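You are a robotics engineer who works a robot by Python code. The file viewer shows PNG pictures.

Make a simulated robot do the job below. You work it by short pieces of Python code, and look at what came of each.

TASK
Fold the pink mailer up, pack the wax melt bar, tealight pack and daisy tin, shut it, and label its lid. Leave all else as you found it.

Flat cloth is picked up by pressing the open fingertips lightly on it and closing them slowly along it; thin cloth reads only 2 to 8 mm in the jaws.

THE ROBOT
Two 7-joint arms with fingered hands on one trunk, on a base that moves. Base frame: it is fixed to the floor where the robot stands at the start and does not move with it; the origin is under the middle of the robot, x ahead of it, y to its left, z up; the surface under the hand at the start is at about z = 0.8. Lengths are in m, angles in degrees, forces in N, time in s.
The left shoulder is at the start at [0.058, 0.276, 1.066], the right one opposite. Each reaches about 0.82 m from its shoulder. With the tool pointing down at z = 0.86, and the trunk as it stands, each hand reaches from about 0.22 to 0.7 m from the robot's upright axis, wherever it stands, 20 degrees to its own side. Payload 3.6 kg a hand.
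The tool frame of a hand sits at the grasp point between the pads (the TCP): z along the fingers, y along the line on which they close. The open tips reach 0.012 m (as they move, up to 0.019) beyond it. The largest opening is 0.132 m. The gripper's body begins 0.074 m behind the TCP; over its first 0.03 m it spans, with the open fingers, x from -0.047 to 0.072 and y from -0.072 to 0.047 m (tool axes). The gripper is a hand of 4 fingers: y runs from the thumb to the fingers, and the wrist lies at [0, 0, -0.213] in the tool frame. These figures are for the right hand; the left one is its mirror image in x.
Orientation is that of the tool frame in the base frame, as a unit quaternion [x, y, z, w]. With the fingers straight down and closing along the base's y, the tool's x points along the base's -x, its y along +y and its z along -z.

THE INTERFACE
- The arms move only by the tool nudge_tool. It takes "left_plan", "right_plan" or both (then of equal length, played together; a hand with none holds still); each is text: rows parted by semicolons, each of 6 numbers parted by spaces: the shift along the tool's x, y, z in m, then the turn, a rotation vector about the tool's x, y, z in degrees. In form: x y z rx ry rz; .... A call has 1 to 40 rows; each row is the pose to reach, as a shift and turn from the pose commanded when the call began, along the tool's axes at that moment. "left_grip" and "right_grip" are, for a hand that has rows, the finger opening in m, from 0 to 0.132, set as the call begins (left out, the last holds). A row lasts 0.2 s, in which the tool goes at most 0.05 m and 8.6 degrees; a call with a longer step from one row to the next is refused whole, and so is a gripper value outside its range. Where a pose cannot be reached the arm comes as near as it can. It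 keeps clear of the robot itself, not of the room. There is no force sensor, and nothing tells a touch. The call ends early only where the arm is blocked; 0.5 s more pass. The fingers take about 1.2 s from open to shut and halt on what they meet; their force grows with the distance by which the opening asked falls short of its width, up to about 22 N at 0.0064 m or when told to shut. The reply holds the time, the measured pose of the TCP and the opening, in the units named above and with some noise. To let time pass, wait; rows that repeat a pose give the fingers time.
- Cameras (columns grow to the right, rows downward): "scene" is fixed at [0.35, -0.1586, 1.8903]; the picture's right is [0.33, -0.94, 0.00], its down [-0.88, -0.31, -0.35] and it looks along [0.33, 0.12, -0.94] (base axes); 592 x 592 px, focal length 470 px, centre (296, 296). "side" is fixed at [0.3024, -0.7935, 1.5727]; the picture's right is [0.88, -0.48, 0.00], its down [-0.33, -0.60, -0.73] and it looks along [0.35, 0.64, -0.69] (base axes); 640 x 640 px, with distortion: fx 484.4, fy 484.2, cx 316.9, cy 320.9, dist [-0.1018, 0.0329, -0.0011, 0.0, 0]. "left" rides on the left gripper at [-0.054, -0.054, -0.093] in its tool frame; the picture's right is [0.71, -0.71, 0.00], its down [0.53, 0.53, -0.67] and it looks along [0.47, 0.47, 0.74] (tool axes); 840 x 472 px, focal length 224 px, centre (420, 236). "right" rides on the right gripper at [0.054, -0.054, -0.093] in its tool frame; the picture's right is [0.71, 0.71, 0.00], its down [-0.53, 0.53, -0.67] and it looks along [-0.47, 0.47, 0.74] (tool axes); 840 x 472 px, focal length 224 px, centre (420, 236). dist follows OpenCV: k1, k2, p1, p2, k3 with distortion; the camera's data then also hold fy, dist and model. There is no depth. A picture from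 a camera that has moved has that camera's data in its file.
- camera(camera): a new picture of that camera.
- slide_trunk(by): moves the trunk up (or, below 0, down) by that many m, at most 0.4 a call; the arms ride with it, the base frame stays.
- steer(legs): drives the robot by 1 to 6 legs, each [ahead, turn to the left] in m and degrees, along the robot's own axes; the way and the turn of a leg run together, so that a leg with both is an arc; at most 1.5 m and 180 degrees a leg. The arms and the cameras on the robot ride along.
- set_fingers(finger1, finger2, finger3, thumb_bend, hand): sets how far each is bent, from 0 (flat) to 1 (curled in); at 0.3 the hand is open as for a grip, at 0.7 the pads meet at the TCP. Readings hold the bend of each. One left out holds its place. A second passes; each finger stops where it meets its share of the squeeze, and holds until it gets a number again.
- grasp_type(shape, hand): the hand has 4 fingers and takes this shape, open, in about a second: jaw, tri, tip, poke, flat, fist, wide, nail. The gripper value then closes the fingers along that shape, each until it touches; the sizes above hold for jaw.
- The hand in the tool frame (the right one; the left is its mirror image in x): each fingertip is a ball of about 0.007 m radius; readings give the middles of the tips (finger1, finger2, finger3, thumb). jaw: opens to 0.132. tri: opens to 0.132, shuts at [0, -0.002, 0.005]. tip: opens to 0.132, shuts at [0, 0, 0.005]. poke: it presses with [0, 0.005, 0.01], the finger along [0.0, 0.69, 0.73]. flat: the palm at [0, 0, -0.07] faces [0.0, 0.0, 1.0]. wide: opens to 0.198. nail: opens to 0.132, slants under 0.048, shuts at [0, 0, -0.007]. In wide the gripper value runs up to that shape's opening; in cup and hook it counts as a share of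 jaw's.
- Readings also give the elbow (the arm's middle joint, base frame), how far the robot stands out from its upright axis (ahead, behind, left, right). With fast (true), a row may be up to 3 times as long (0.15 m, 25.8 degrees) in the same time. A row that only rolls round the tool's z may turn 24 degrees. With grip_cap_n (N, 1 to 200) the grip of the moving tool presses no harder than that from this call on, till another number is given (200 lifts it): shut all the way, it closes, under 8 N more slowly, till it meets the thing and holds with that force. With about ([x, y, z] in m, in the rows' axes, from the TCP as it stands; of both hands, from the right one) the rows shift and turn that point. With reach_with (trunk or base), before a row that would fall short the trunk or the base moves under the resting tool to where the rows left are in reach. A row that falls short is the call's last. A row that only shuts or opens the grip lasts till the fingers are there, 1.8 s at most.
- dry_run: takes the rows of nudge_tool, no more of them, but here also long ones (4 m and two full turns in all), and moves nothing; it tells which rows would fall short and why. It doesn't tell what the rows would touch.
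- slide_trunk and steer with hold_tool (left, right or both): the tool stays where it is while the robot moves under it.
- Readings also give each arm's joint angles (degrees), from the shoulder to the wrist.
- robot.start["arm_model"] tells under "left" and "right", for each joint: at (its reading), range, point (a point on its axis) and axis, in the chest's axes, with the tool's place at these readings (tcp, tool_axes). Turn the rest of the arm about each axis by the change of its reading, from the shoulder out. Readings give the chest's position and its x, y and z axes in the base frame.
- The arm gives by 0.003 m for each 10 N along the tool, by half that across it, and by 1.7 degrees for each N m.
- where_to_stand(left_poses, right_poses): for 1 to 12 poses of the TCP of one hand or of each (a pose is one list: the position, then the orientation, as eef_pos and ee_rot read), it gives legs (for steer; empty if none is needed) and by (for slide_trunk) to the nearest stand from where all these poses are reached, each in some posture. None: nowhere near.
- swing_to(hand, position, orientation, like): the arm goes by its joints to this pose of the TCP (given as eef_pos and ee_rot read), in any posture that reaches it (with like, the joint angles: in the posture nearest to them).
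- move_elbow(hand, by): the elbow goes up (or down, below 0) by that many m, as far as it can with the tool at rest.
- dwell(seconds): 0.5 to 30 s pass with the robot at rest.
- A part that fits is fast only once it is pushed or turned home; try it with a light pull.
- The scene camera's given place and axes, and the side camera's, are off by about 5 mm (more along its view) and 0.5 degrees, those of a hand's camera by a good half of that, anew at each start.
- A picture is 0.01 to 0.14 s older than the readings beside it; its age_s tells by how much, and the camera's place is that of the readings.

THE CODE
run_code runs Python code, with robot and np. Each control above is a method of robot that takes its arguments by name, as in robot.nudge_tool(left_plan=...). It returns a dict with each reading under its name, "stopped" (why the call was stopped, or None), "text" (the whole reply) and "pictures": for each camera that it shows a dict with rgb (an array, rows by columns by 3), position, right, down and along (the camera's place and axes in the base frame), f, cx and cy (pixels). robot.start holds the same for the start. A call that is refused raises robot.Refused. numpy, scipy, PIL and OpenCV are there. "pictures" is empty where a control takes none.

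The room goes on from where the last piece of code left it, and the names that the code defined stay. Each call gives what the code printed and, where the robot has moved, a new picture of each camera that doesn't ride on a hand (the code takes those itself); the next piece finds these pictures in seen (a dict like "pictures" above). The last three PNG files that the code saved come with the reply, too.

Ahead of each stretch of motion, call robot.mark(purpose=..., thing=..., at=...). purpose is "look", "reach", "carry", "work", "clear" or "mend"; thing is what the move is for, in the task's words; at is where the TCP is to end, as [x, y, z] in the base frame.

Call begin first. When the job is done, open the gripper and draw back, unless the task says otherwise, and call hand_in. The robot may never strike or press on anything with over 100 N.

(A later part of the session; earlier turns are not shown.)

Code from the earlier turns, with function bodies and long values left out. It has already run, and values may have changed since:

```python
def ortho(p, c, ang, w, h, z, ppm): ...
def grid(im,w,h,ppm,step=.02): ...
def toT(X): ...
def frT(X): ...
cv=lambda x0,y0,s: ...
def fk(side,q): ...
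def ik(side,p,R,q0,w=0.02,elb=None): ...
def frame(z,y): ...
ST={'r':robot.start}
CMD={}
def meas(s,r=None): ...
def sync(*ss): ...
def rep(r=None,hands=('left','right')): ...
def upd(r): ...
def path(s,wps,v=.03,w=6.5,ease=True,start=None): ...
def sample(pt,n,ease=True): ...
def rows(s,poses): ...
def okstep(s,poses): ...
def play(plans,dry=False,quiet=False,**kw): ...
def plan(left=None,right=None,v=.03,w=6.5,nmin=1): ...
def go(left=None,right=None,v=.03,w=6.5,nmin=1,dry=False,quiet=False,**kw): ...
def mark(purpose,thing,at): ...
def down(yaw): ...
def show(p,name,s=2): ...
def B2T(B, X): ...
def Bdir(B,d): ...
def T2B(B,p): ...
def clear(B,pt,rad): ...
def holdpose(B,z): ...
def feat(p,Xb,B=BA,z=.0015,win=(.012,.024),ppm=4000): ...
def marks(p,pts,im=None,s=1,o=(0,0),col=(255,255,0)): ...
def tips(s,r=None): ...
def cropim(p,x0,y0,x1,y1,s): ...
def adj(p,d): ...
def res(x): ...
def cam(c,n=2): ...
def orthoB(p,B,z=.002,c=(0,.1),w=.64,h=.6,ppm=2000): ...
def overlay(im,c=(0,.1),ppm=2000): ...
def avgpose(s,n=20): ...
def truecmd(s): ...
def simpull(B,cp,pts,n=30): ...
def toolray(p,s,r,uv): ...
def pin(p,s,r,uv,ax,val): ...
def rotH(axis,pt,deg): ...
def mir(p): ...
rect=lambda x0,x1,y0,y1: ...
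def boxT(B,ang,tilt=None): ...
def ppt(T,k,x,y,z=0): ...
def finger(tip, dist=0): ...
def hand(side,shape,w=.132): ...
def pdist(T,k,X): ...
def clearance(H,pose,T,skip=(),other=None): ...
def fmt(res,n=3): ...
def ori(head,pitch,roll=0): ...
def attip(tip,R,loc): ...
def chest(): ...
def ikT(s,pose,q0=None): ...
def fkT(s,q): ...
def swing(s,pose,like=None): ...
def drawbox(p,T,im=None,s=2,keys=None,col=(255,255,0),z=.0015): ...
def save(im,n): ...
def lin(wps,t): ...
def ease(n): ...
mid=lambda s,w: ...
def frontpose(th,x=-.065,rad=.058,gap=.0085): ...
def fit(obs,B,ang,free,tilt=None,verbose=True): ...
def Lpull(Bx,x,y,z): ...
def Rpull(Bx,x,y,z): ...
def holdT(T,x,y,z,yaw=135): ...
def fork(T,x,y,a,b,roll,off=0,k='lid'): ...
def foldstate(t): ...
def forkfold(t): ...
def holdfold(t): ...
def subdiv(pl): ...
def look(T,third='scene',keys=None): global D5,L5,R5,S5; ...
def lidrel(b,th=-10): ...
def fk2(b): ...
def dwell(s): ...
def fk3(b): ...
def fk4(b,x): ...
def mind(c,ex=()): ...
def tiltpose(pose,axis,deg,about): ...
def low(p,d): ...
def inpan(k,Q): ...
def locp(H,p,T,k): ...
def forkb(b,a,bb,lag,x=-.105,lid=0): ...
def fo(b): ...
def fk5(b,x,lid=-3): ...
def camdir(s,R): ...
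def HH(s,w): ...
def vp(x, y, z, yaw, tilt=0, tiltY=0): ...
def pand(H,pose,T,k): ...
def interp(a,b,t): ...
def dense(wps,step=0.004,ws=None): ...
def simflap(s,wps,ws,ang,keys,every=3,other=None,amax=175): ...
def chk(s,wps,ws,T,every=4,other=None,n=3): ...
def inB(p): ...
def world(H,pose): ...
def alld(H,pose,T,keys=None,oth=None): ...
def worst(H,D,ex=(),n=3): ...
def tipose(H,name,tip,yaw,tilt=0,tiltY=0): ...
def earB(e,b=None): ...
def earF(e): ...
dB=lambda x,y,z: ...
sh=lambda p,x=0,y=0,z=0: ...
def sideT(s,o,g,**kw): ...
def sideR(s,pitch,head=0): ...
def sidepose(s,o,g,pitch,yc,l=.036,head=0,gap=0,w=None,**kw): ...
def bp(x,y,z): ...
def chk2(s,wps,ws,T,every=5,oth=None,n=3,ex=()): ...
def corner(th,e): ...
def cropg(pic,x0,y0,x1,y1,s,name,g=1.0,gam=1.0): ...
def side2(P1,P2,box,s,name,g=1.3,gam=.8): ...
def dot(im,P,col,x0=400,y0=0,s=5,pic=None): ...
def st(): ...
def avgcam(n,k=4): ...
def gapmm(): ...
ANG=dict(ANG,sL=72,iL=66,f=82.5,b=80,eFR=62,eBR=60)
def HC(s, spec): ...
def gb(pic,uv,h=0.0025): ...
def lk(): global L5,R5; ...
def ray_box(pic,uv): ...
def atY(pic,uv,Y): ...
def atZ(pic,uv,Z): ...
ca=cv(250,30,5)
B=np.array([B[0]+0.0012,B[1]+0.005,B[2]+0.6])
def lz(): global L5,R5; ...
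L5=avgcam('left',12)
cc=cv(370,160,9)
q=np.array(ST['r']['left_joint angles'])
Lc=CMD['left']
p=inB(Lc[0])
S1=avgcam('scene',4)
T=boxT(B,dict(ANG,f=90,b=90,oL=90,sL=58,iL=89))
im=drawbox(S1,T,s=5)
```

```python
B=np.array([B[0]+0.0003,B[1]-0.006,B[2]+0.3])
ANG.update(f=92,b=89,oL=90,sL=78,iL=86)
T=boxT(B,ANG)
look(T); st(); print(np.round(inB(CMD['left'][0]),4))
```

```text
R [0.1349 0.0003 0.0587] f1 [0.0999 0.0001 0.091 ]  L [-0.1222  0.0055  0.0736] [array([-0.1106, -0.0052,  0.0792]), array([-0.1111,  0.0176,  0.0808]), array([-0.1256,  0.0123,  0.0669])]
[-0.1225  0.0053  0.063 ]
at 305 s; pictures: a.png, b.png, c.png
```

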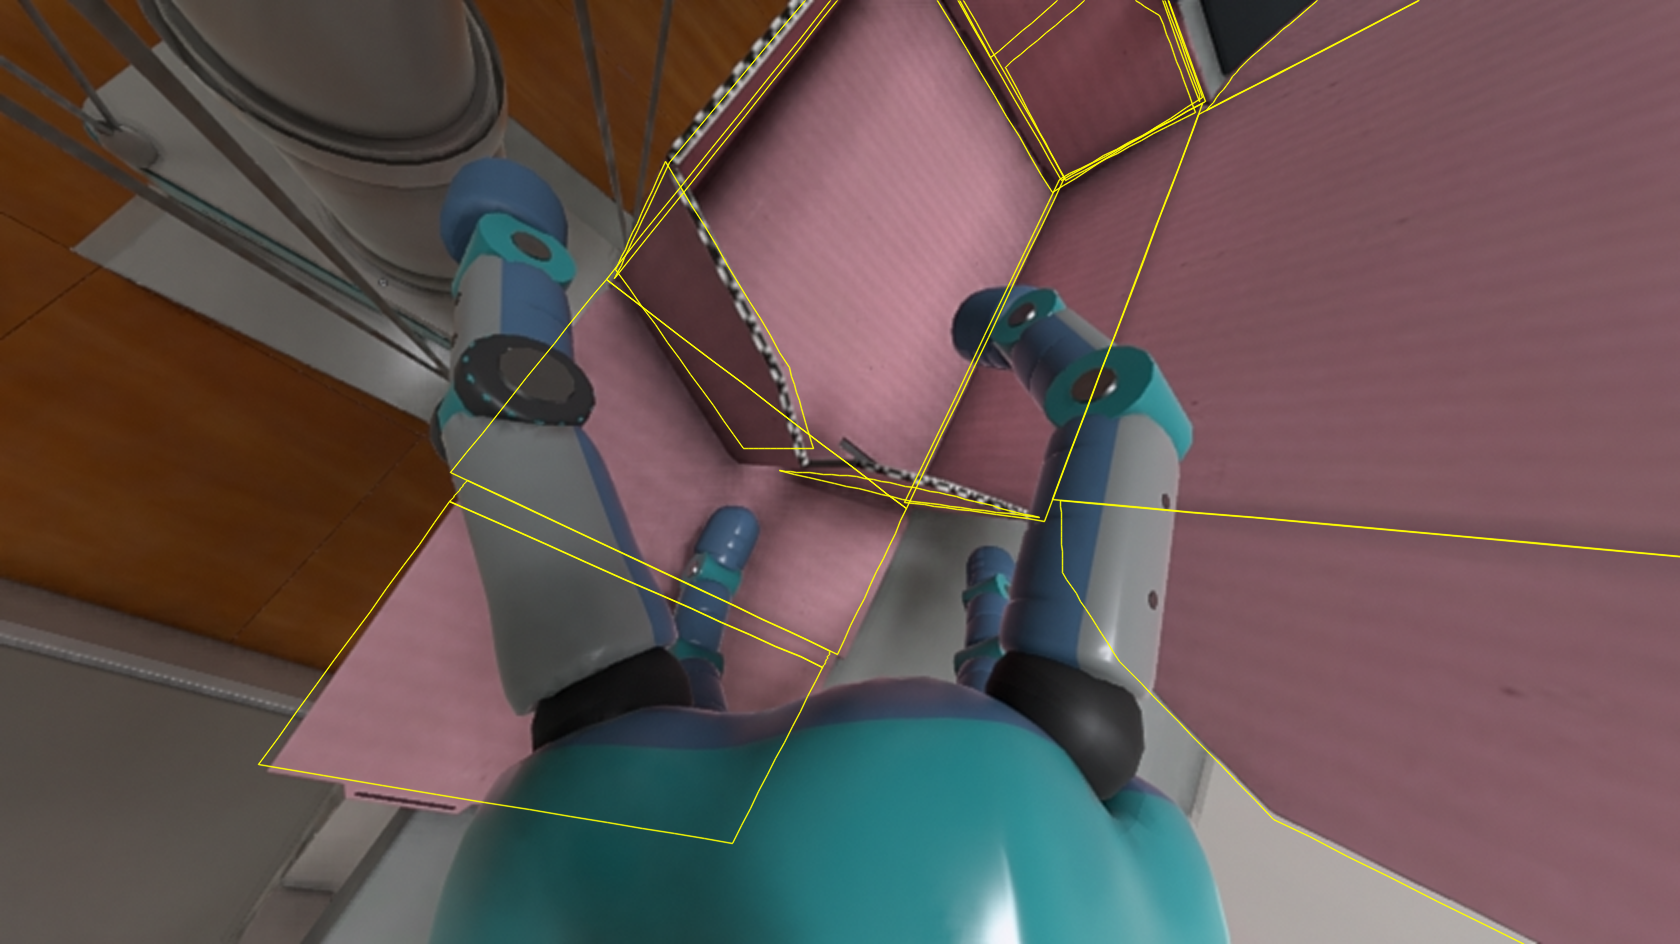

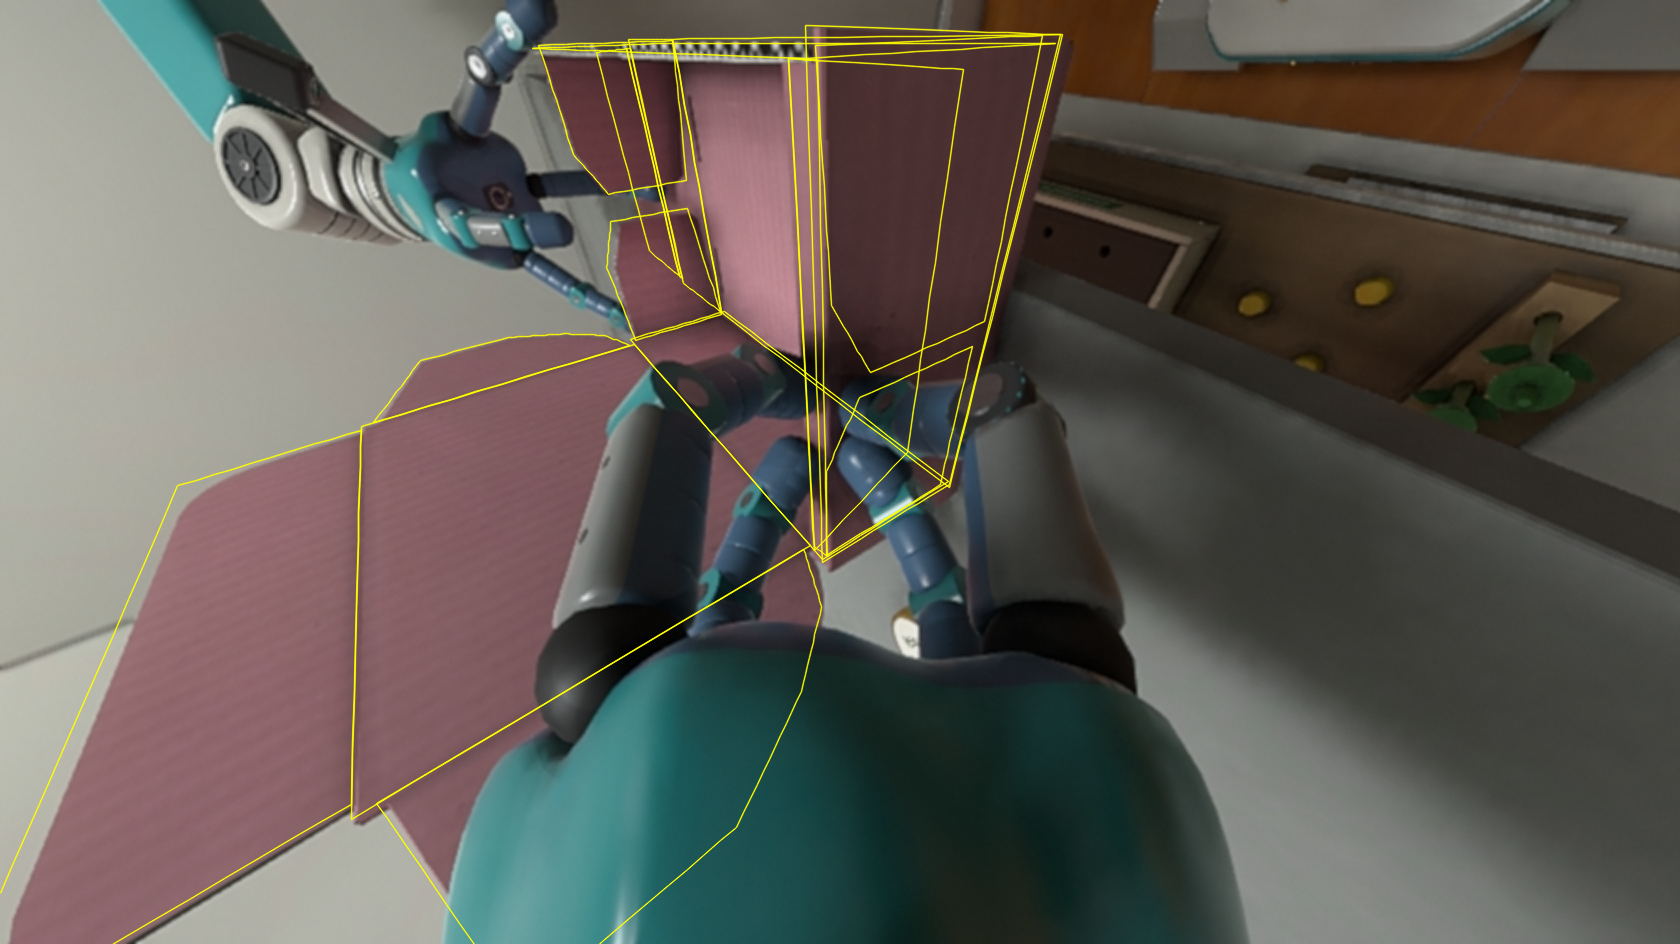

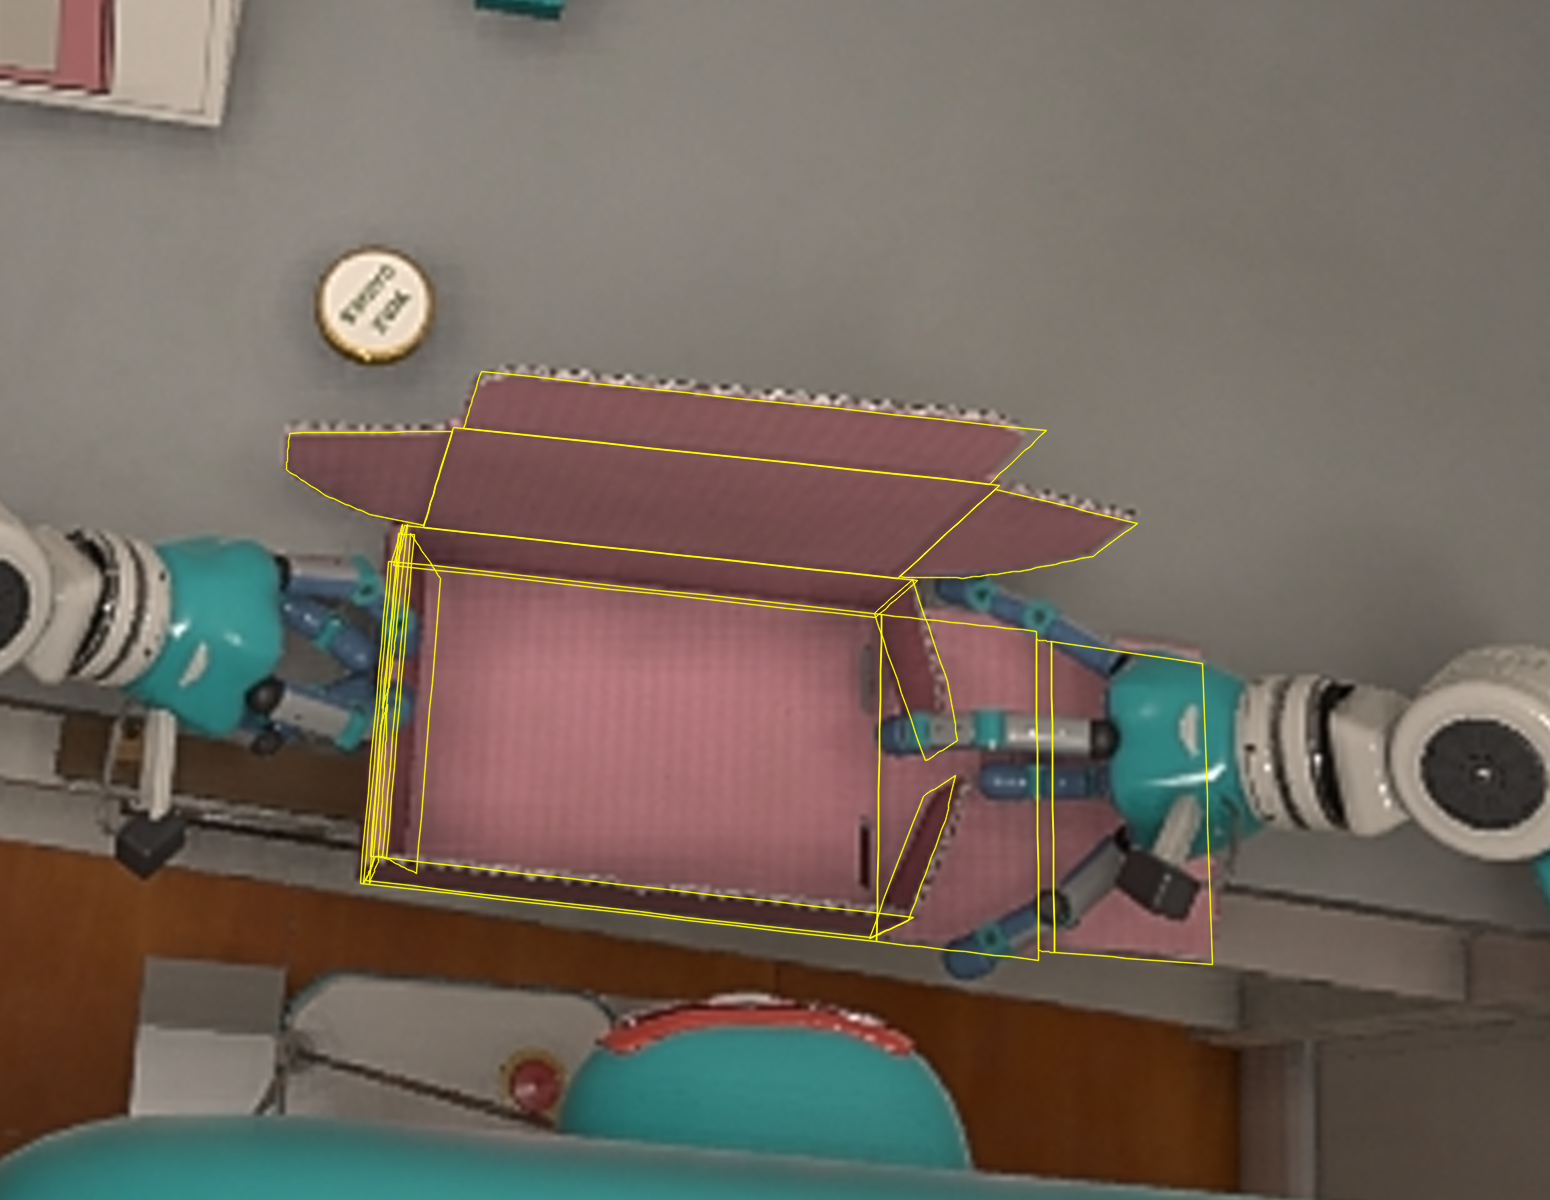

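```python
ANG.update(sL=82,iL=89)
T=boxT(B,ANG)
w2=[vp(.146,0,.086,90,47),vp(.112,0,.118,90,42),vp(.05,.002,.112,90,40),vp(-.01,.004,.078,90,43),vp(-.052,.005,.040,90,45),vp(-.072,.005,.0275,90,45)]
chk2('right',[CMD['right']]+w2,[0.11,0.06,0.018,0.018,0.018,0.018,0.018],T,every=8)
mark('reach','pink mailer: left inner wall foot',w2[-1][0])
r=go(right=w2,v=0.03,w=5,right_grip=0.018)
st(); lk()
```

```text
0.17 [ 0.136 -0.001  0.064] [(4, 'f2tip', 'eBR'), (5, 'thtip', 'eFR'), (7, 'f3tip', 'oR')]
1.00 [0.146 0.    0.086] [(12, 'f2tip', 'eBR'), (14, 'thtip', 'eFR'), (19, 'f2p', 'wR')]
1.30 [ 0.136 -0.     0.096] [(15, 'f2tip', 'eBR'), (17, 'f2p', 'wR'), (17, 'f3tip', 'eFR')]
2.00 [0.112 0.    0.118] [(28, 'palm', 'wR'), (38, 'f3tip', 'eBR'), (39, 'f3tip', 'eFR')]
2.08 [0.107 0.    0.118] [(27, 'palm', 'wR'), (37, 'f2p', 'lid'), (39, 'f3tip', 'eBR')]
2.69 [0.069 0.001 0.114] [(25, 'palm', 'wR'), (28, 'f2p', 'lid'), (39, 'palm', 'tuck')]
3.00 [0.05  0.002 0.112] [(25, 'palm', 'lid'), (25, 'palm', 'wR'), (35, 'palm', 'tuck')]
3.29 [0.033 0.003 0.102] [(24, 'palm', 'lid'), (24, 'palm', 'wR'), (39, 'palm', 'tuck')]
3.86 [-0.001  0.004  0.083] [(22, 'palm', 'lid'), (22, 'wrist', 'wR'), (24, 'wrist', 'tuck')]
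4.00 [-0.01   0.004  0.078] [(18, 'wrist', 'wR'), (20, 'wrist', 'lid'), (20, 'wrist', 'tuck')]
4.50 [-0.031  0.005  0.059] [(12, 'wrist', 'wR'), (13, 'wrist', 'lid'), (14, 'wrist', 'tuck')]
5.00 [-0.052  0.005  0.04 ] [(11, 'wrist', 'lid'), (11, 'wrist', 'wR'), (15, 'f3tip', 'base')]
5.40 [-0.06   0.005  0.035] [(10, 'f3tip', 'base'), (11, 'wrist', 'lid'), (12, 'wrist', 'wR')]
6.00 [-0.072  0.005  0.027] [(3, 'f3tip', 'base'), (6, 'f1tip', 'iL'), (6, 'f3tip', 'table')]
TEXT ["right joints allow a turn about the tool's z of: [140.0, -360.0]"]
right p [ 0.5191 -0.2988  0.826 ] err mm [ 1.8 -1.9 -1.5] rot err [-0.2 -0.1  0. ] w 0.0175 q [22.1, 17.8, -56.7, 94.0, 52.2, -51.4, 53.8] elbow [ 0.393 -0.705  1.005]
R [-0.07    0.0067  0.026 ] f1 [-0.0848  0.0062  0.0342]  L [-0.1221  0.0055  0.0736] [array([-0.1106, -0.0052,  0.0793]), array([-0.111 ,  0.0176,  0.0809]), array([-0.1255,  0.0123,  0.0669])]
at 307 s; pictures: scene, side, a.png, b.png
```

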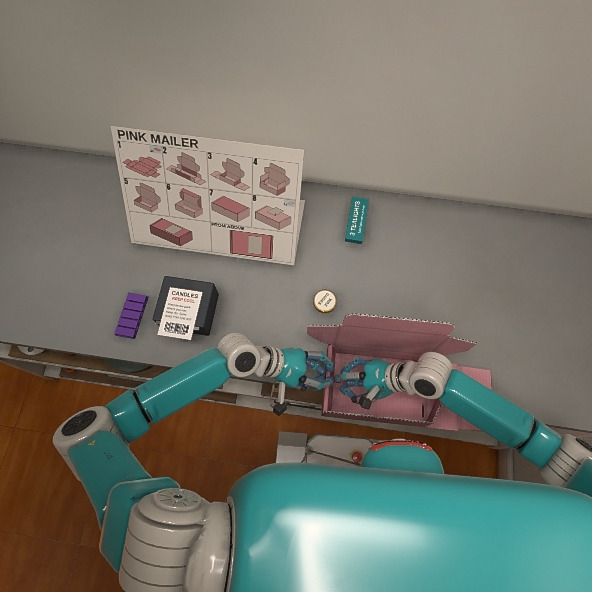

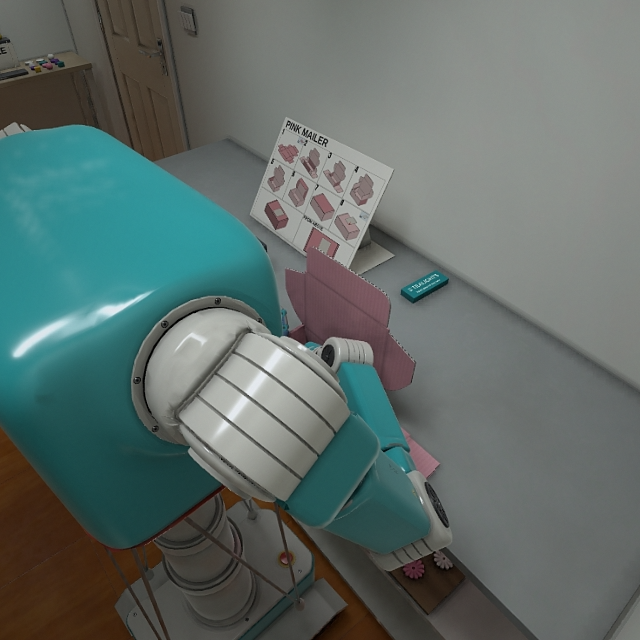

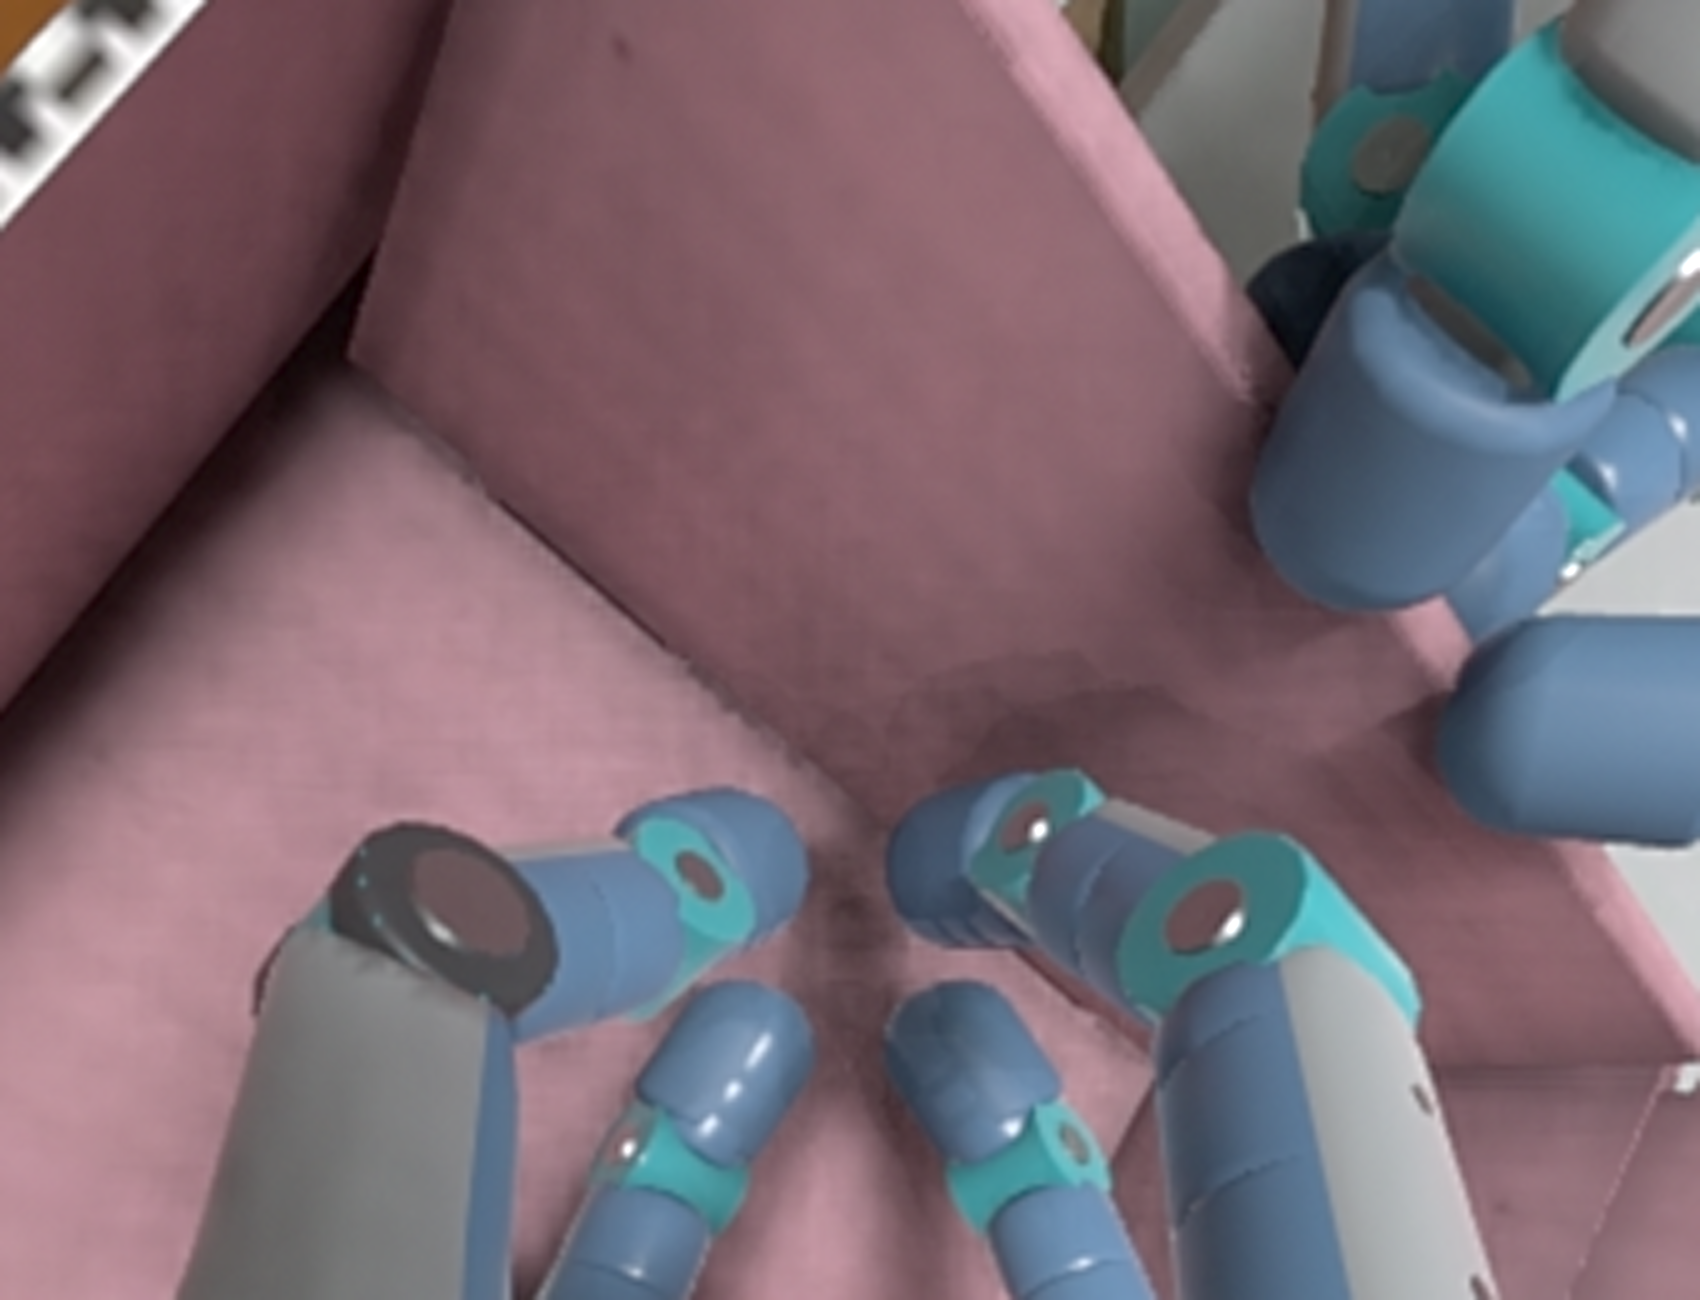

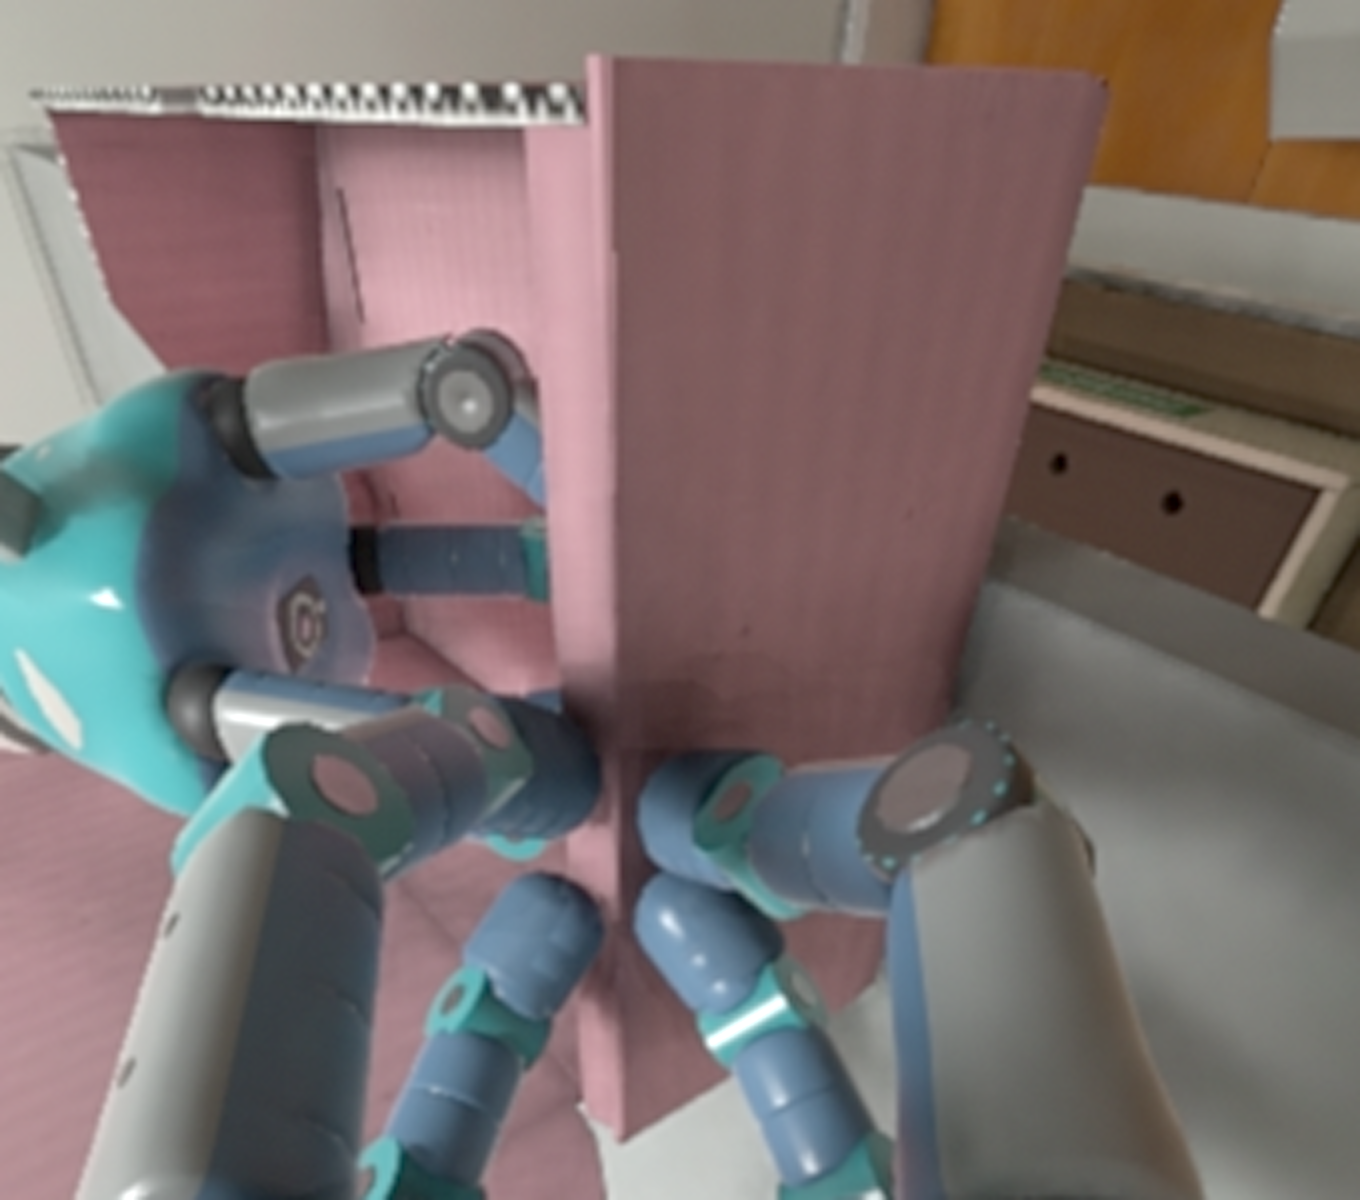

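```python
R5=avgcam('right',8)
cropg(R5,305,80,415,180,14,'a.png',1.8,0.7)
print('bar',atZ(R5,ca(497,500),0.003),atZ(R5,ca(665,645),0.003),'corner',atZ(R5,ca(350,355),0.004))
print('crease',atZ(R5,ca(0,720),0.0025),atZ(R5,ca(368,258),0.0025))
print('top in',atZ(R5,ca(965,0),0.0738),'top out',atZ(R5,ca(1055,0),0.0738))
cropg(R5,430,200,620,290,8,'b.png',1.8,0.7)
```

```text
bar [-0.0971 -0.0493  0.003 ] [-0.0973 -0.0262  0.003 ] corner [-0.098  -0.0674  0.004 ]
crease [-0.0491 -0.0709  0.0025] [-0.1078 -0.0715  0.0025]
top in [-0.1107 -0.0455  0.0738] top out [-0.1165 -0.0414  0.0738]
at 307 s; pictures: a.png, b.png
```

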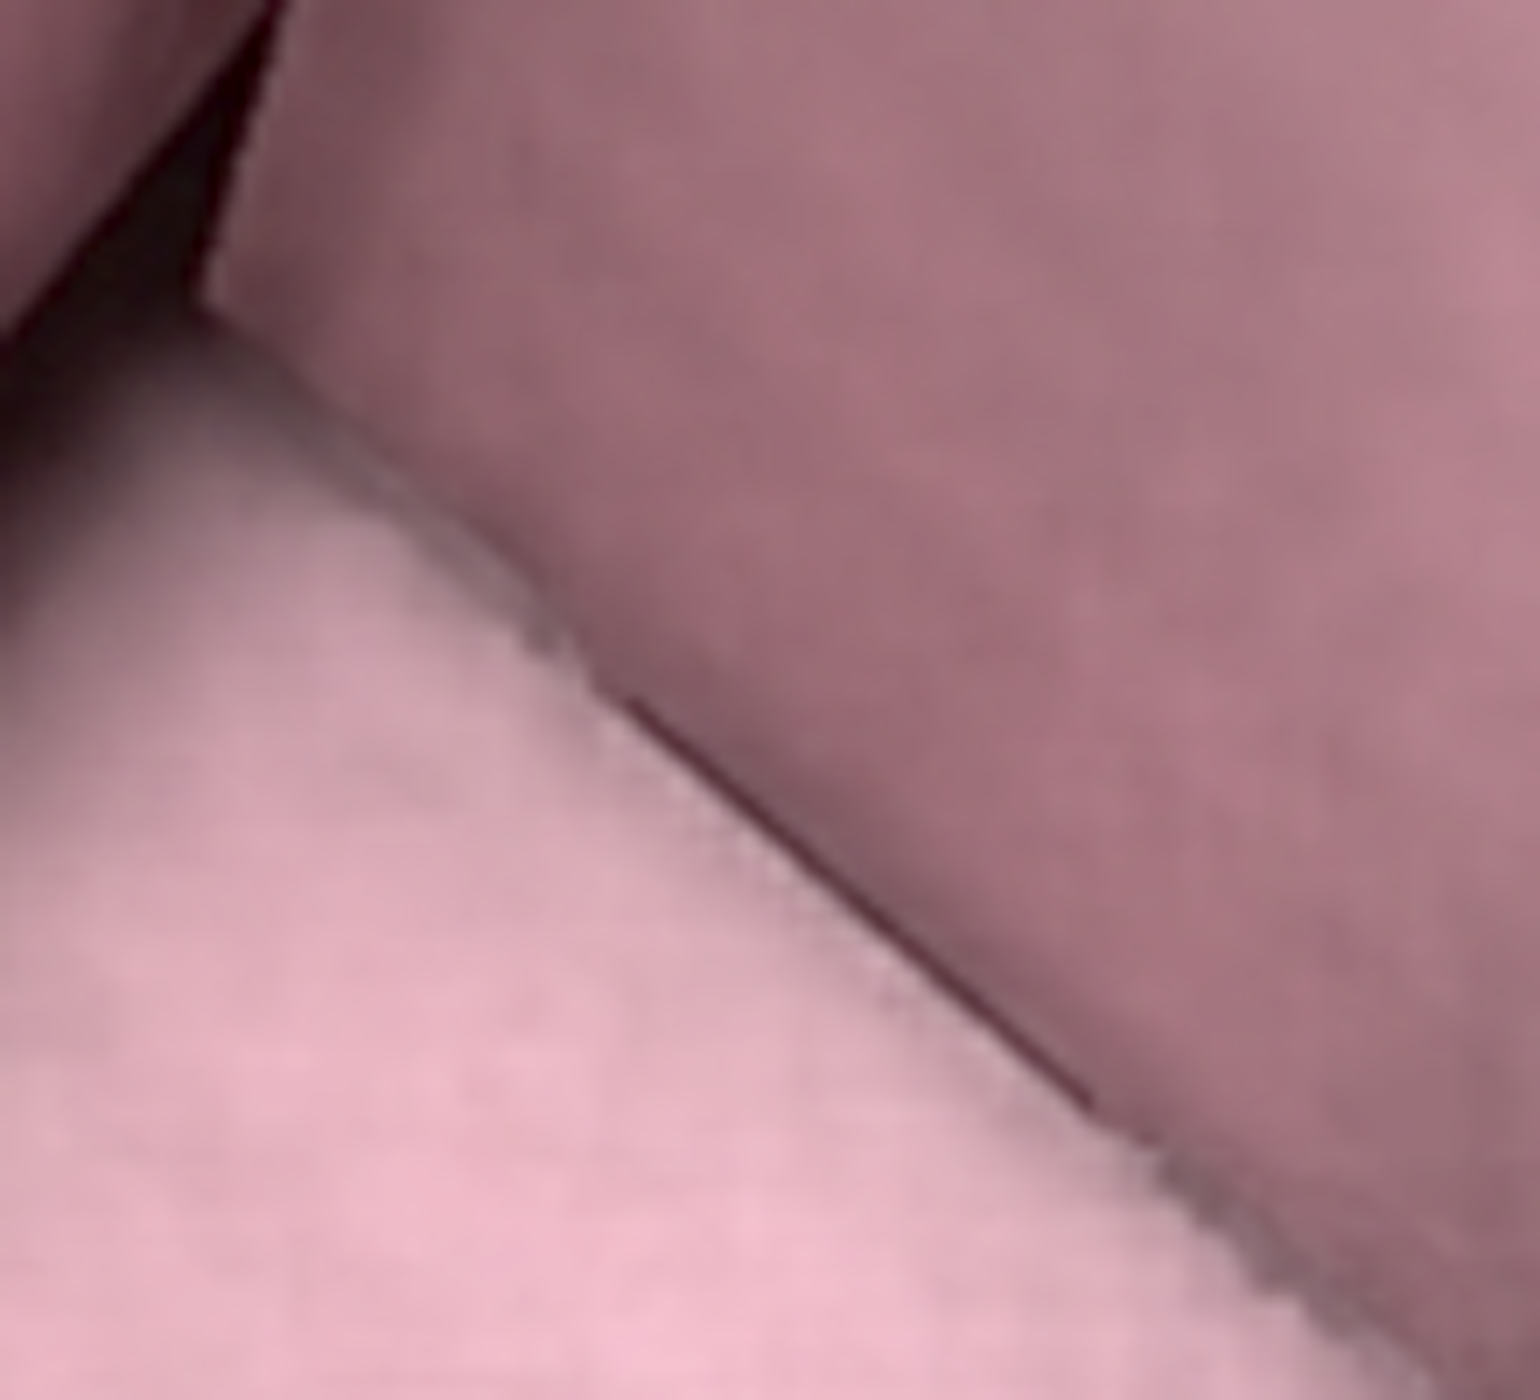

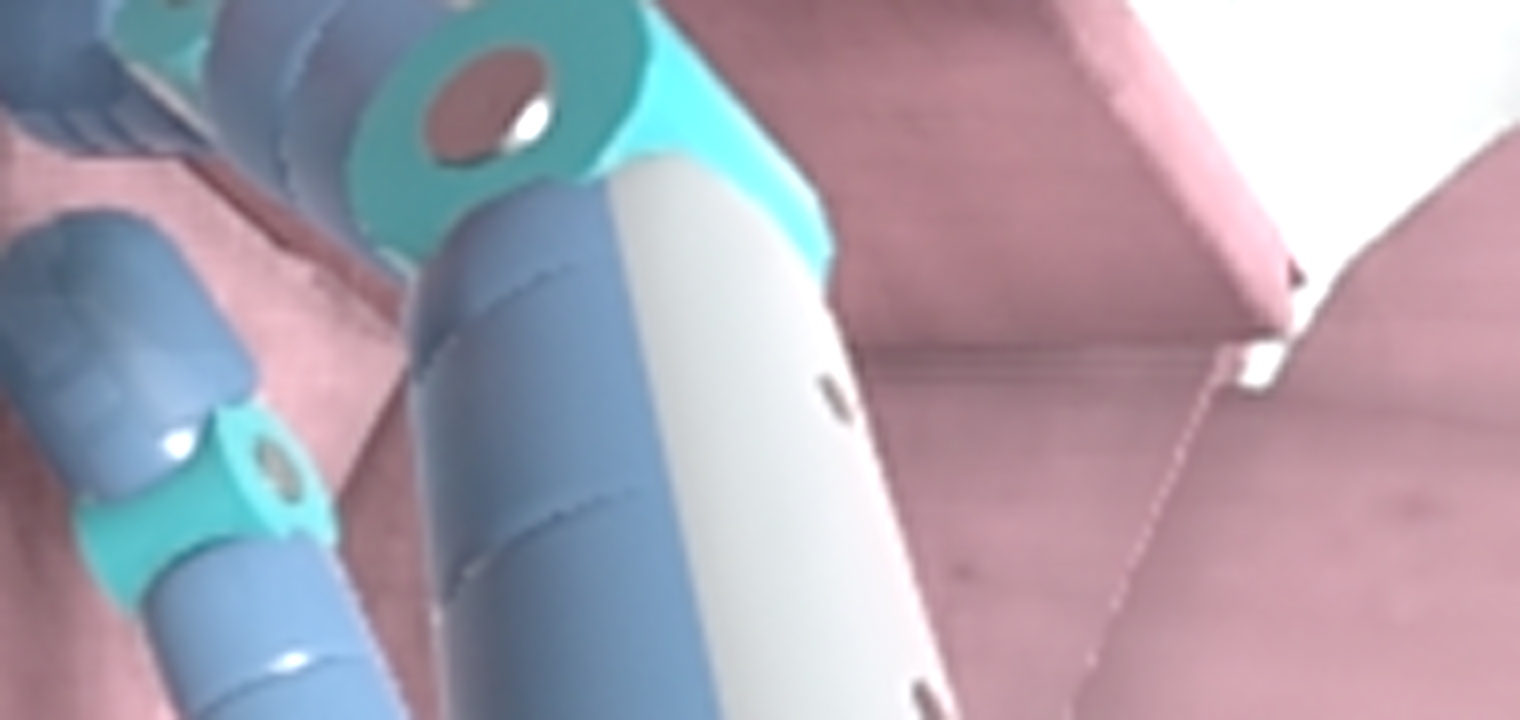

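```python
mark('work','pink mailer: left tabs into their slots',vp(-.088,.005,.027,90,45)[0])
Lc=CMD['left']; p=inB(Lc[0])
pr=[vp(x,.005,.0278,90,45) for x in (-.078,-.083,-.086,-.089)]
pl=[sh(Lc,z=d) for d in (0,0.001,0.003,0.005)]
r=play({'left':pl,'right':pr})
st()
def lt():
    global R5,L5
    R5=avgcam('right',5); L5=avgcam('left',3)
    cropg(R5,250,30,590,290,5,'a.png',1.35,0.7)
    cropg(L5,260,0,600,300,4,'b.png',1.3,0.7)
    cropg(R5,295,90,415,190,12,'c.png',1.8,0.7)
lt()
```

```text
TEXT ["left joints allow a turn about the tool's z of: [160.0, -190.0]", "right joints allow a turn about the tool's z of: [130.0, -360.0]"]
left p [ 0.5157 -0.2467  0.874 ] err mm [ 0.1 -0.3  6. ] rot err [-0.6 -0.4  0.2] w 0.0204 q [18.3, 46.3, -51.7, 108.2, 84.9, -43.9, -13.0] elbow [0.307 0.126 1.067]
right p [ 0.5164 -0.2817  0.8277] err mm [-0.2 -1.8 -0.1] rot err [-0.1 -0.1 -0. ] w 0.0174 q [22.6, 15.2, -57.1, 92.4, 50.6, -51.5, 55.0] elbow [ 0.395 -0.689  1.003]
R [-0.0872  0.0047  0.0277] f1 [-0.0997  0.0048  0.0344]  L [-0.1222  0.0054  0.074 ] [array([-0.1106, -0.0052,  0.0796]), array([-0.1122,  0.0173,  0.0801]), array([-0.1257,  0.0121,  0.0673])]
at 308 s; pictures: scene, side, a.png, b.png, c.png
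```

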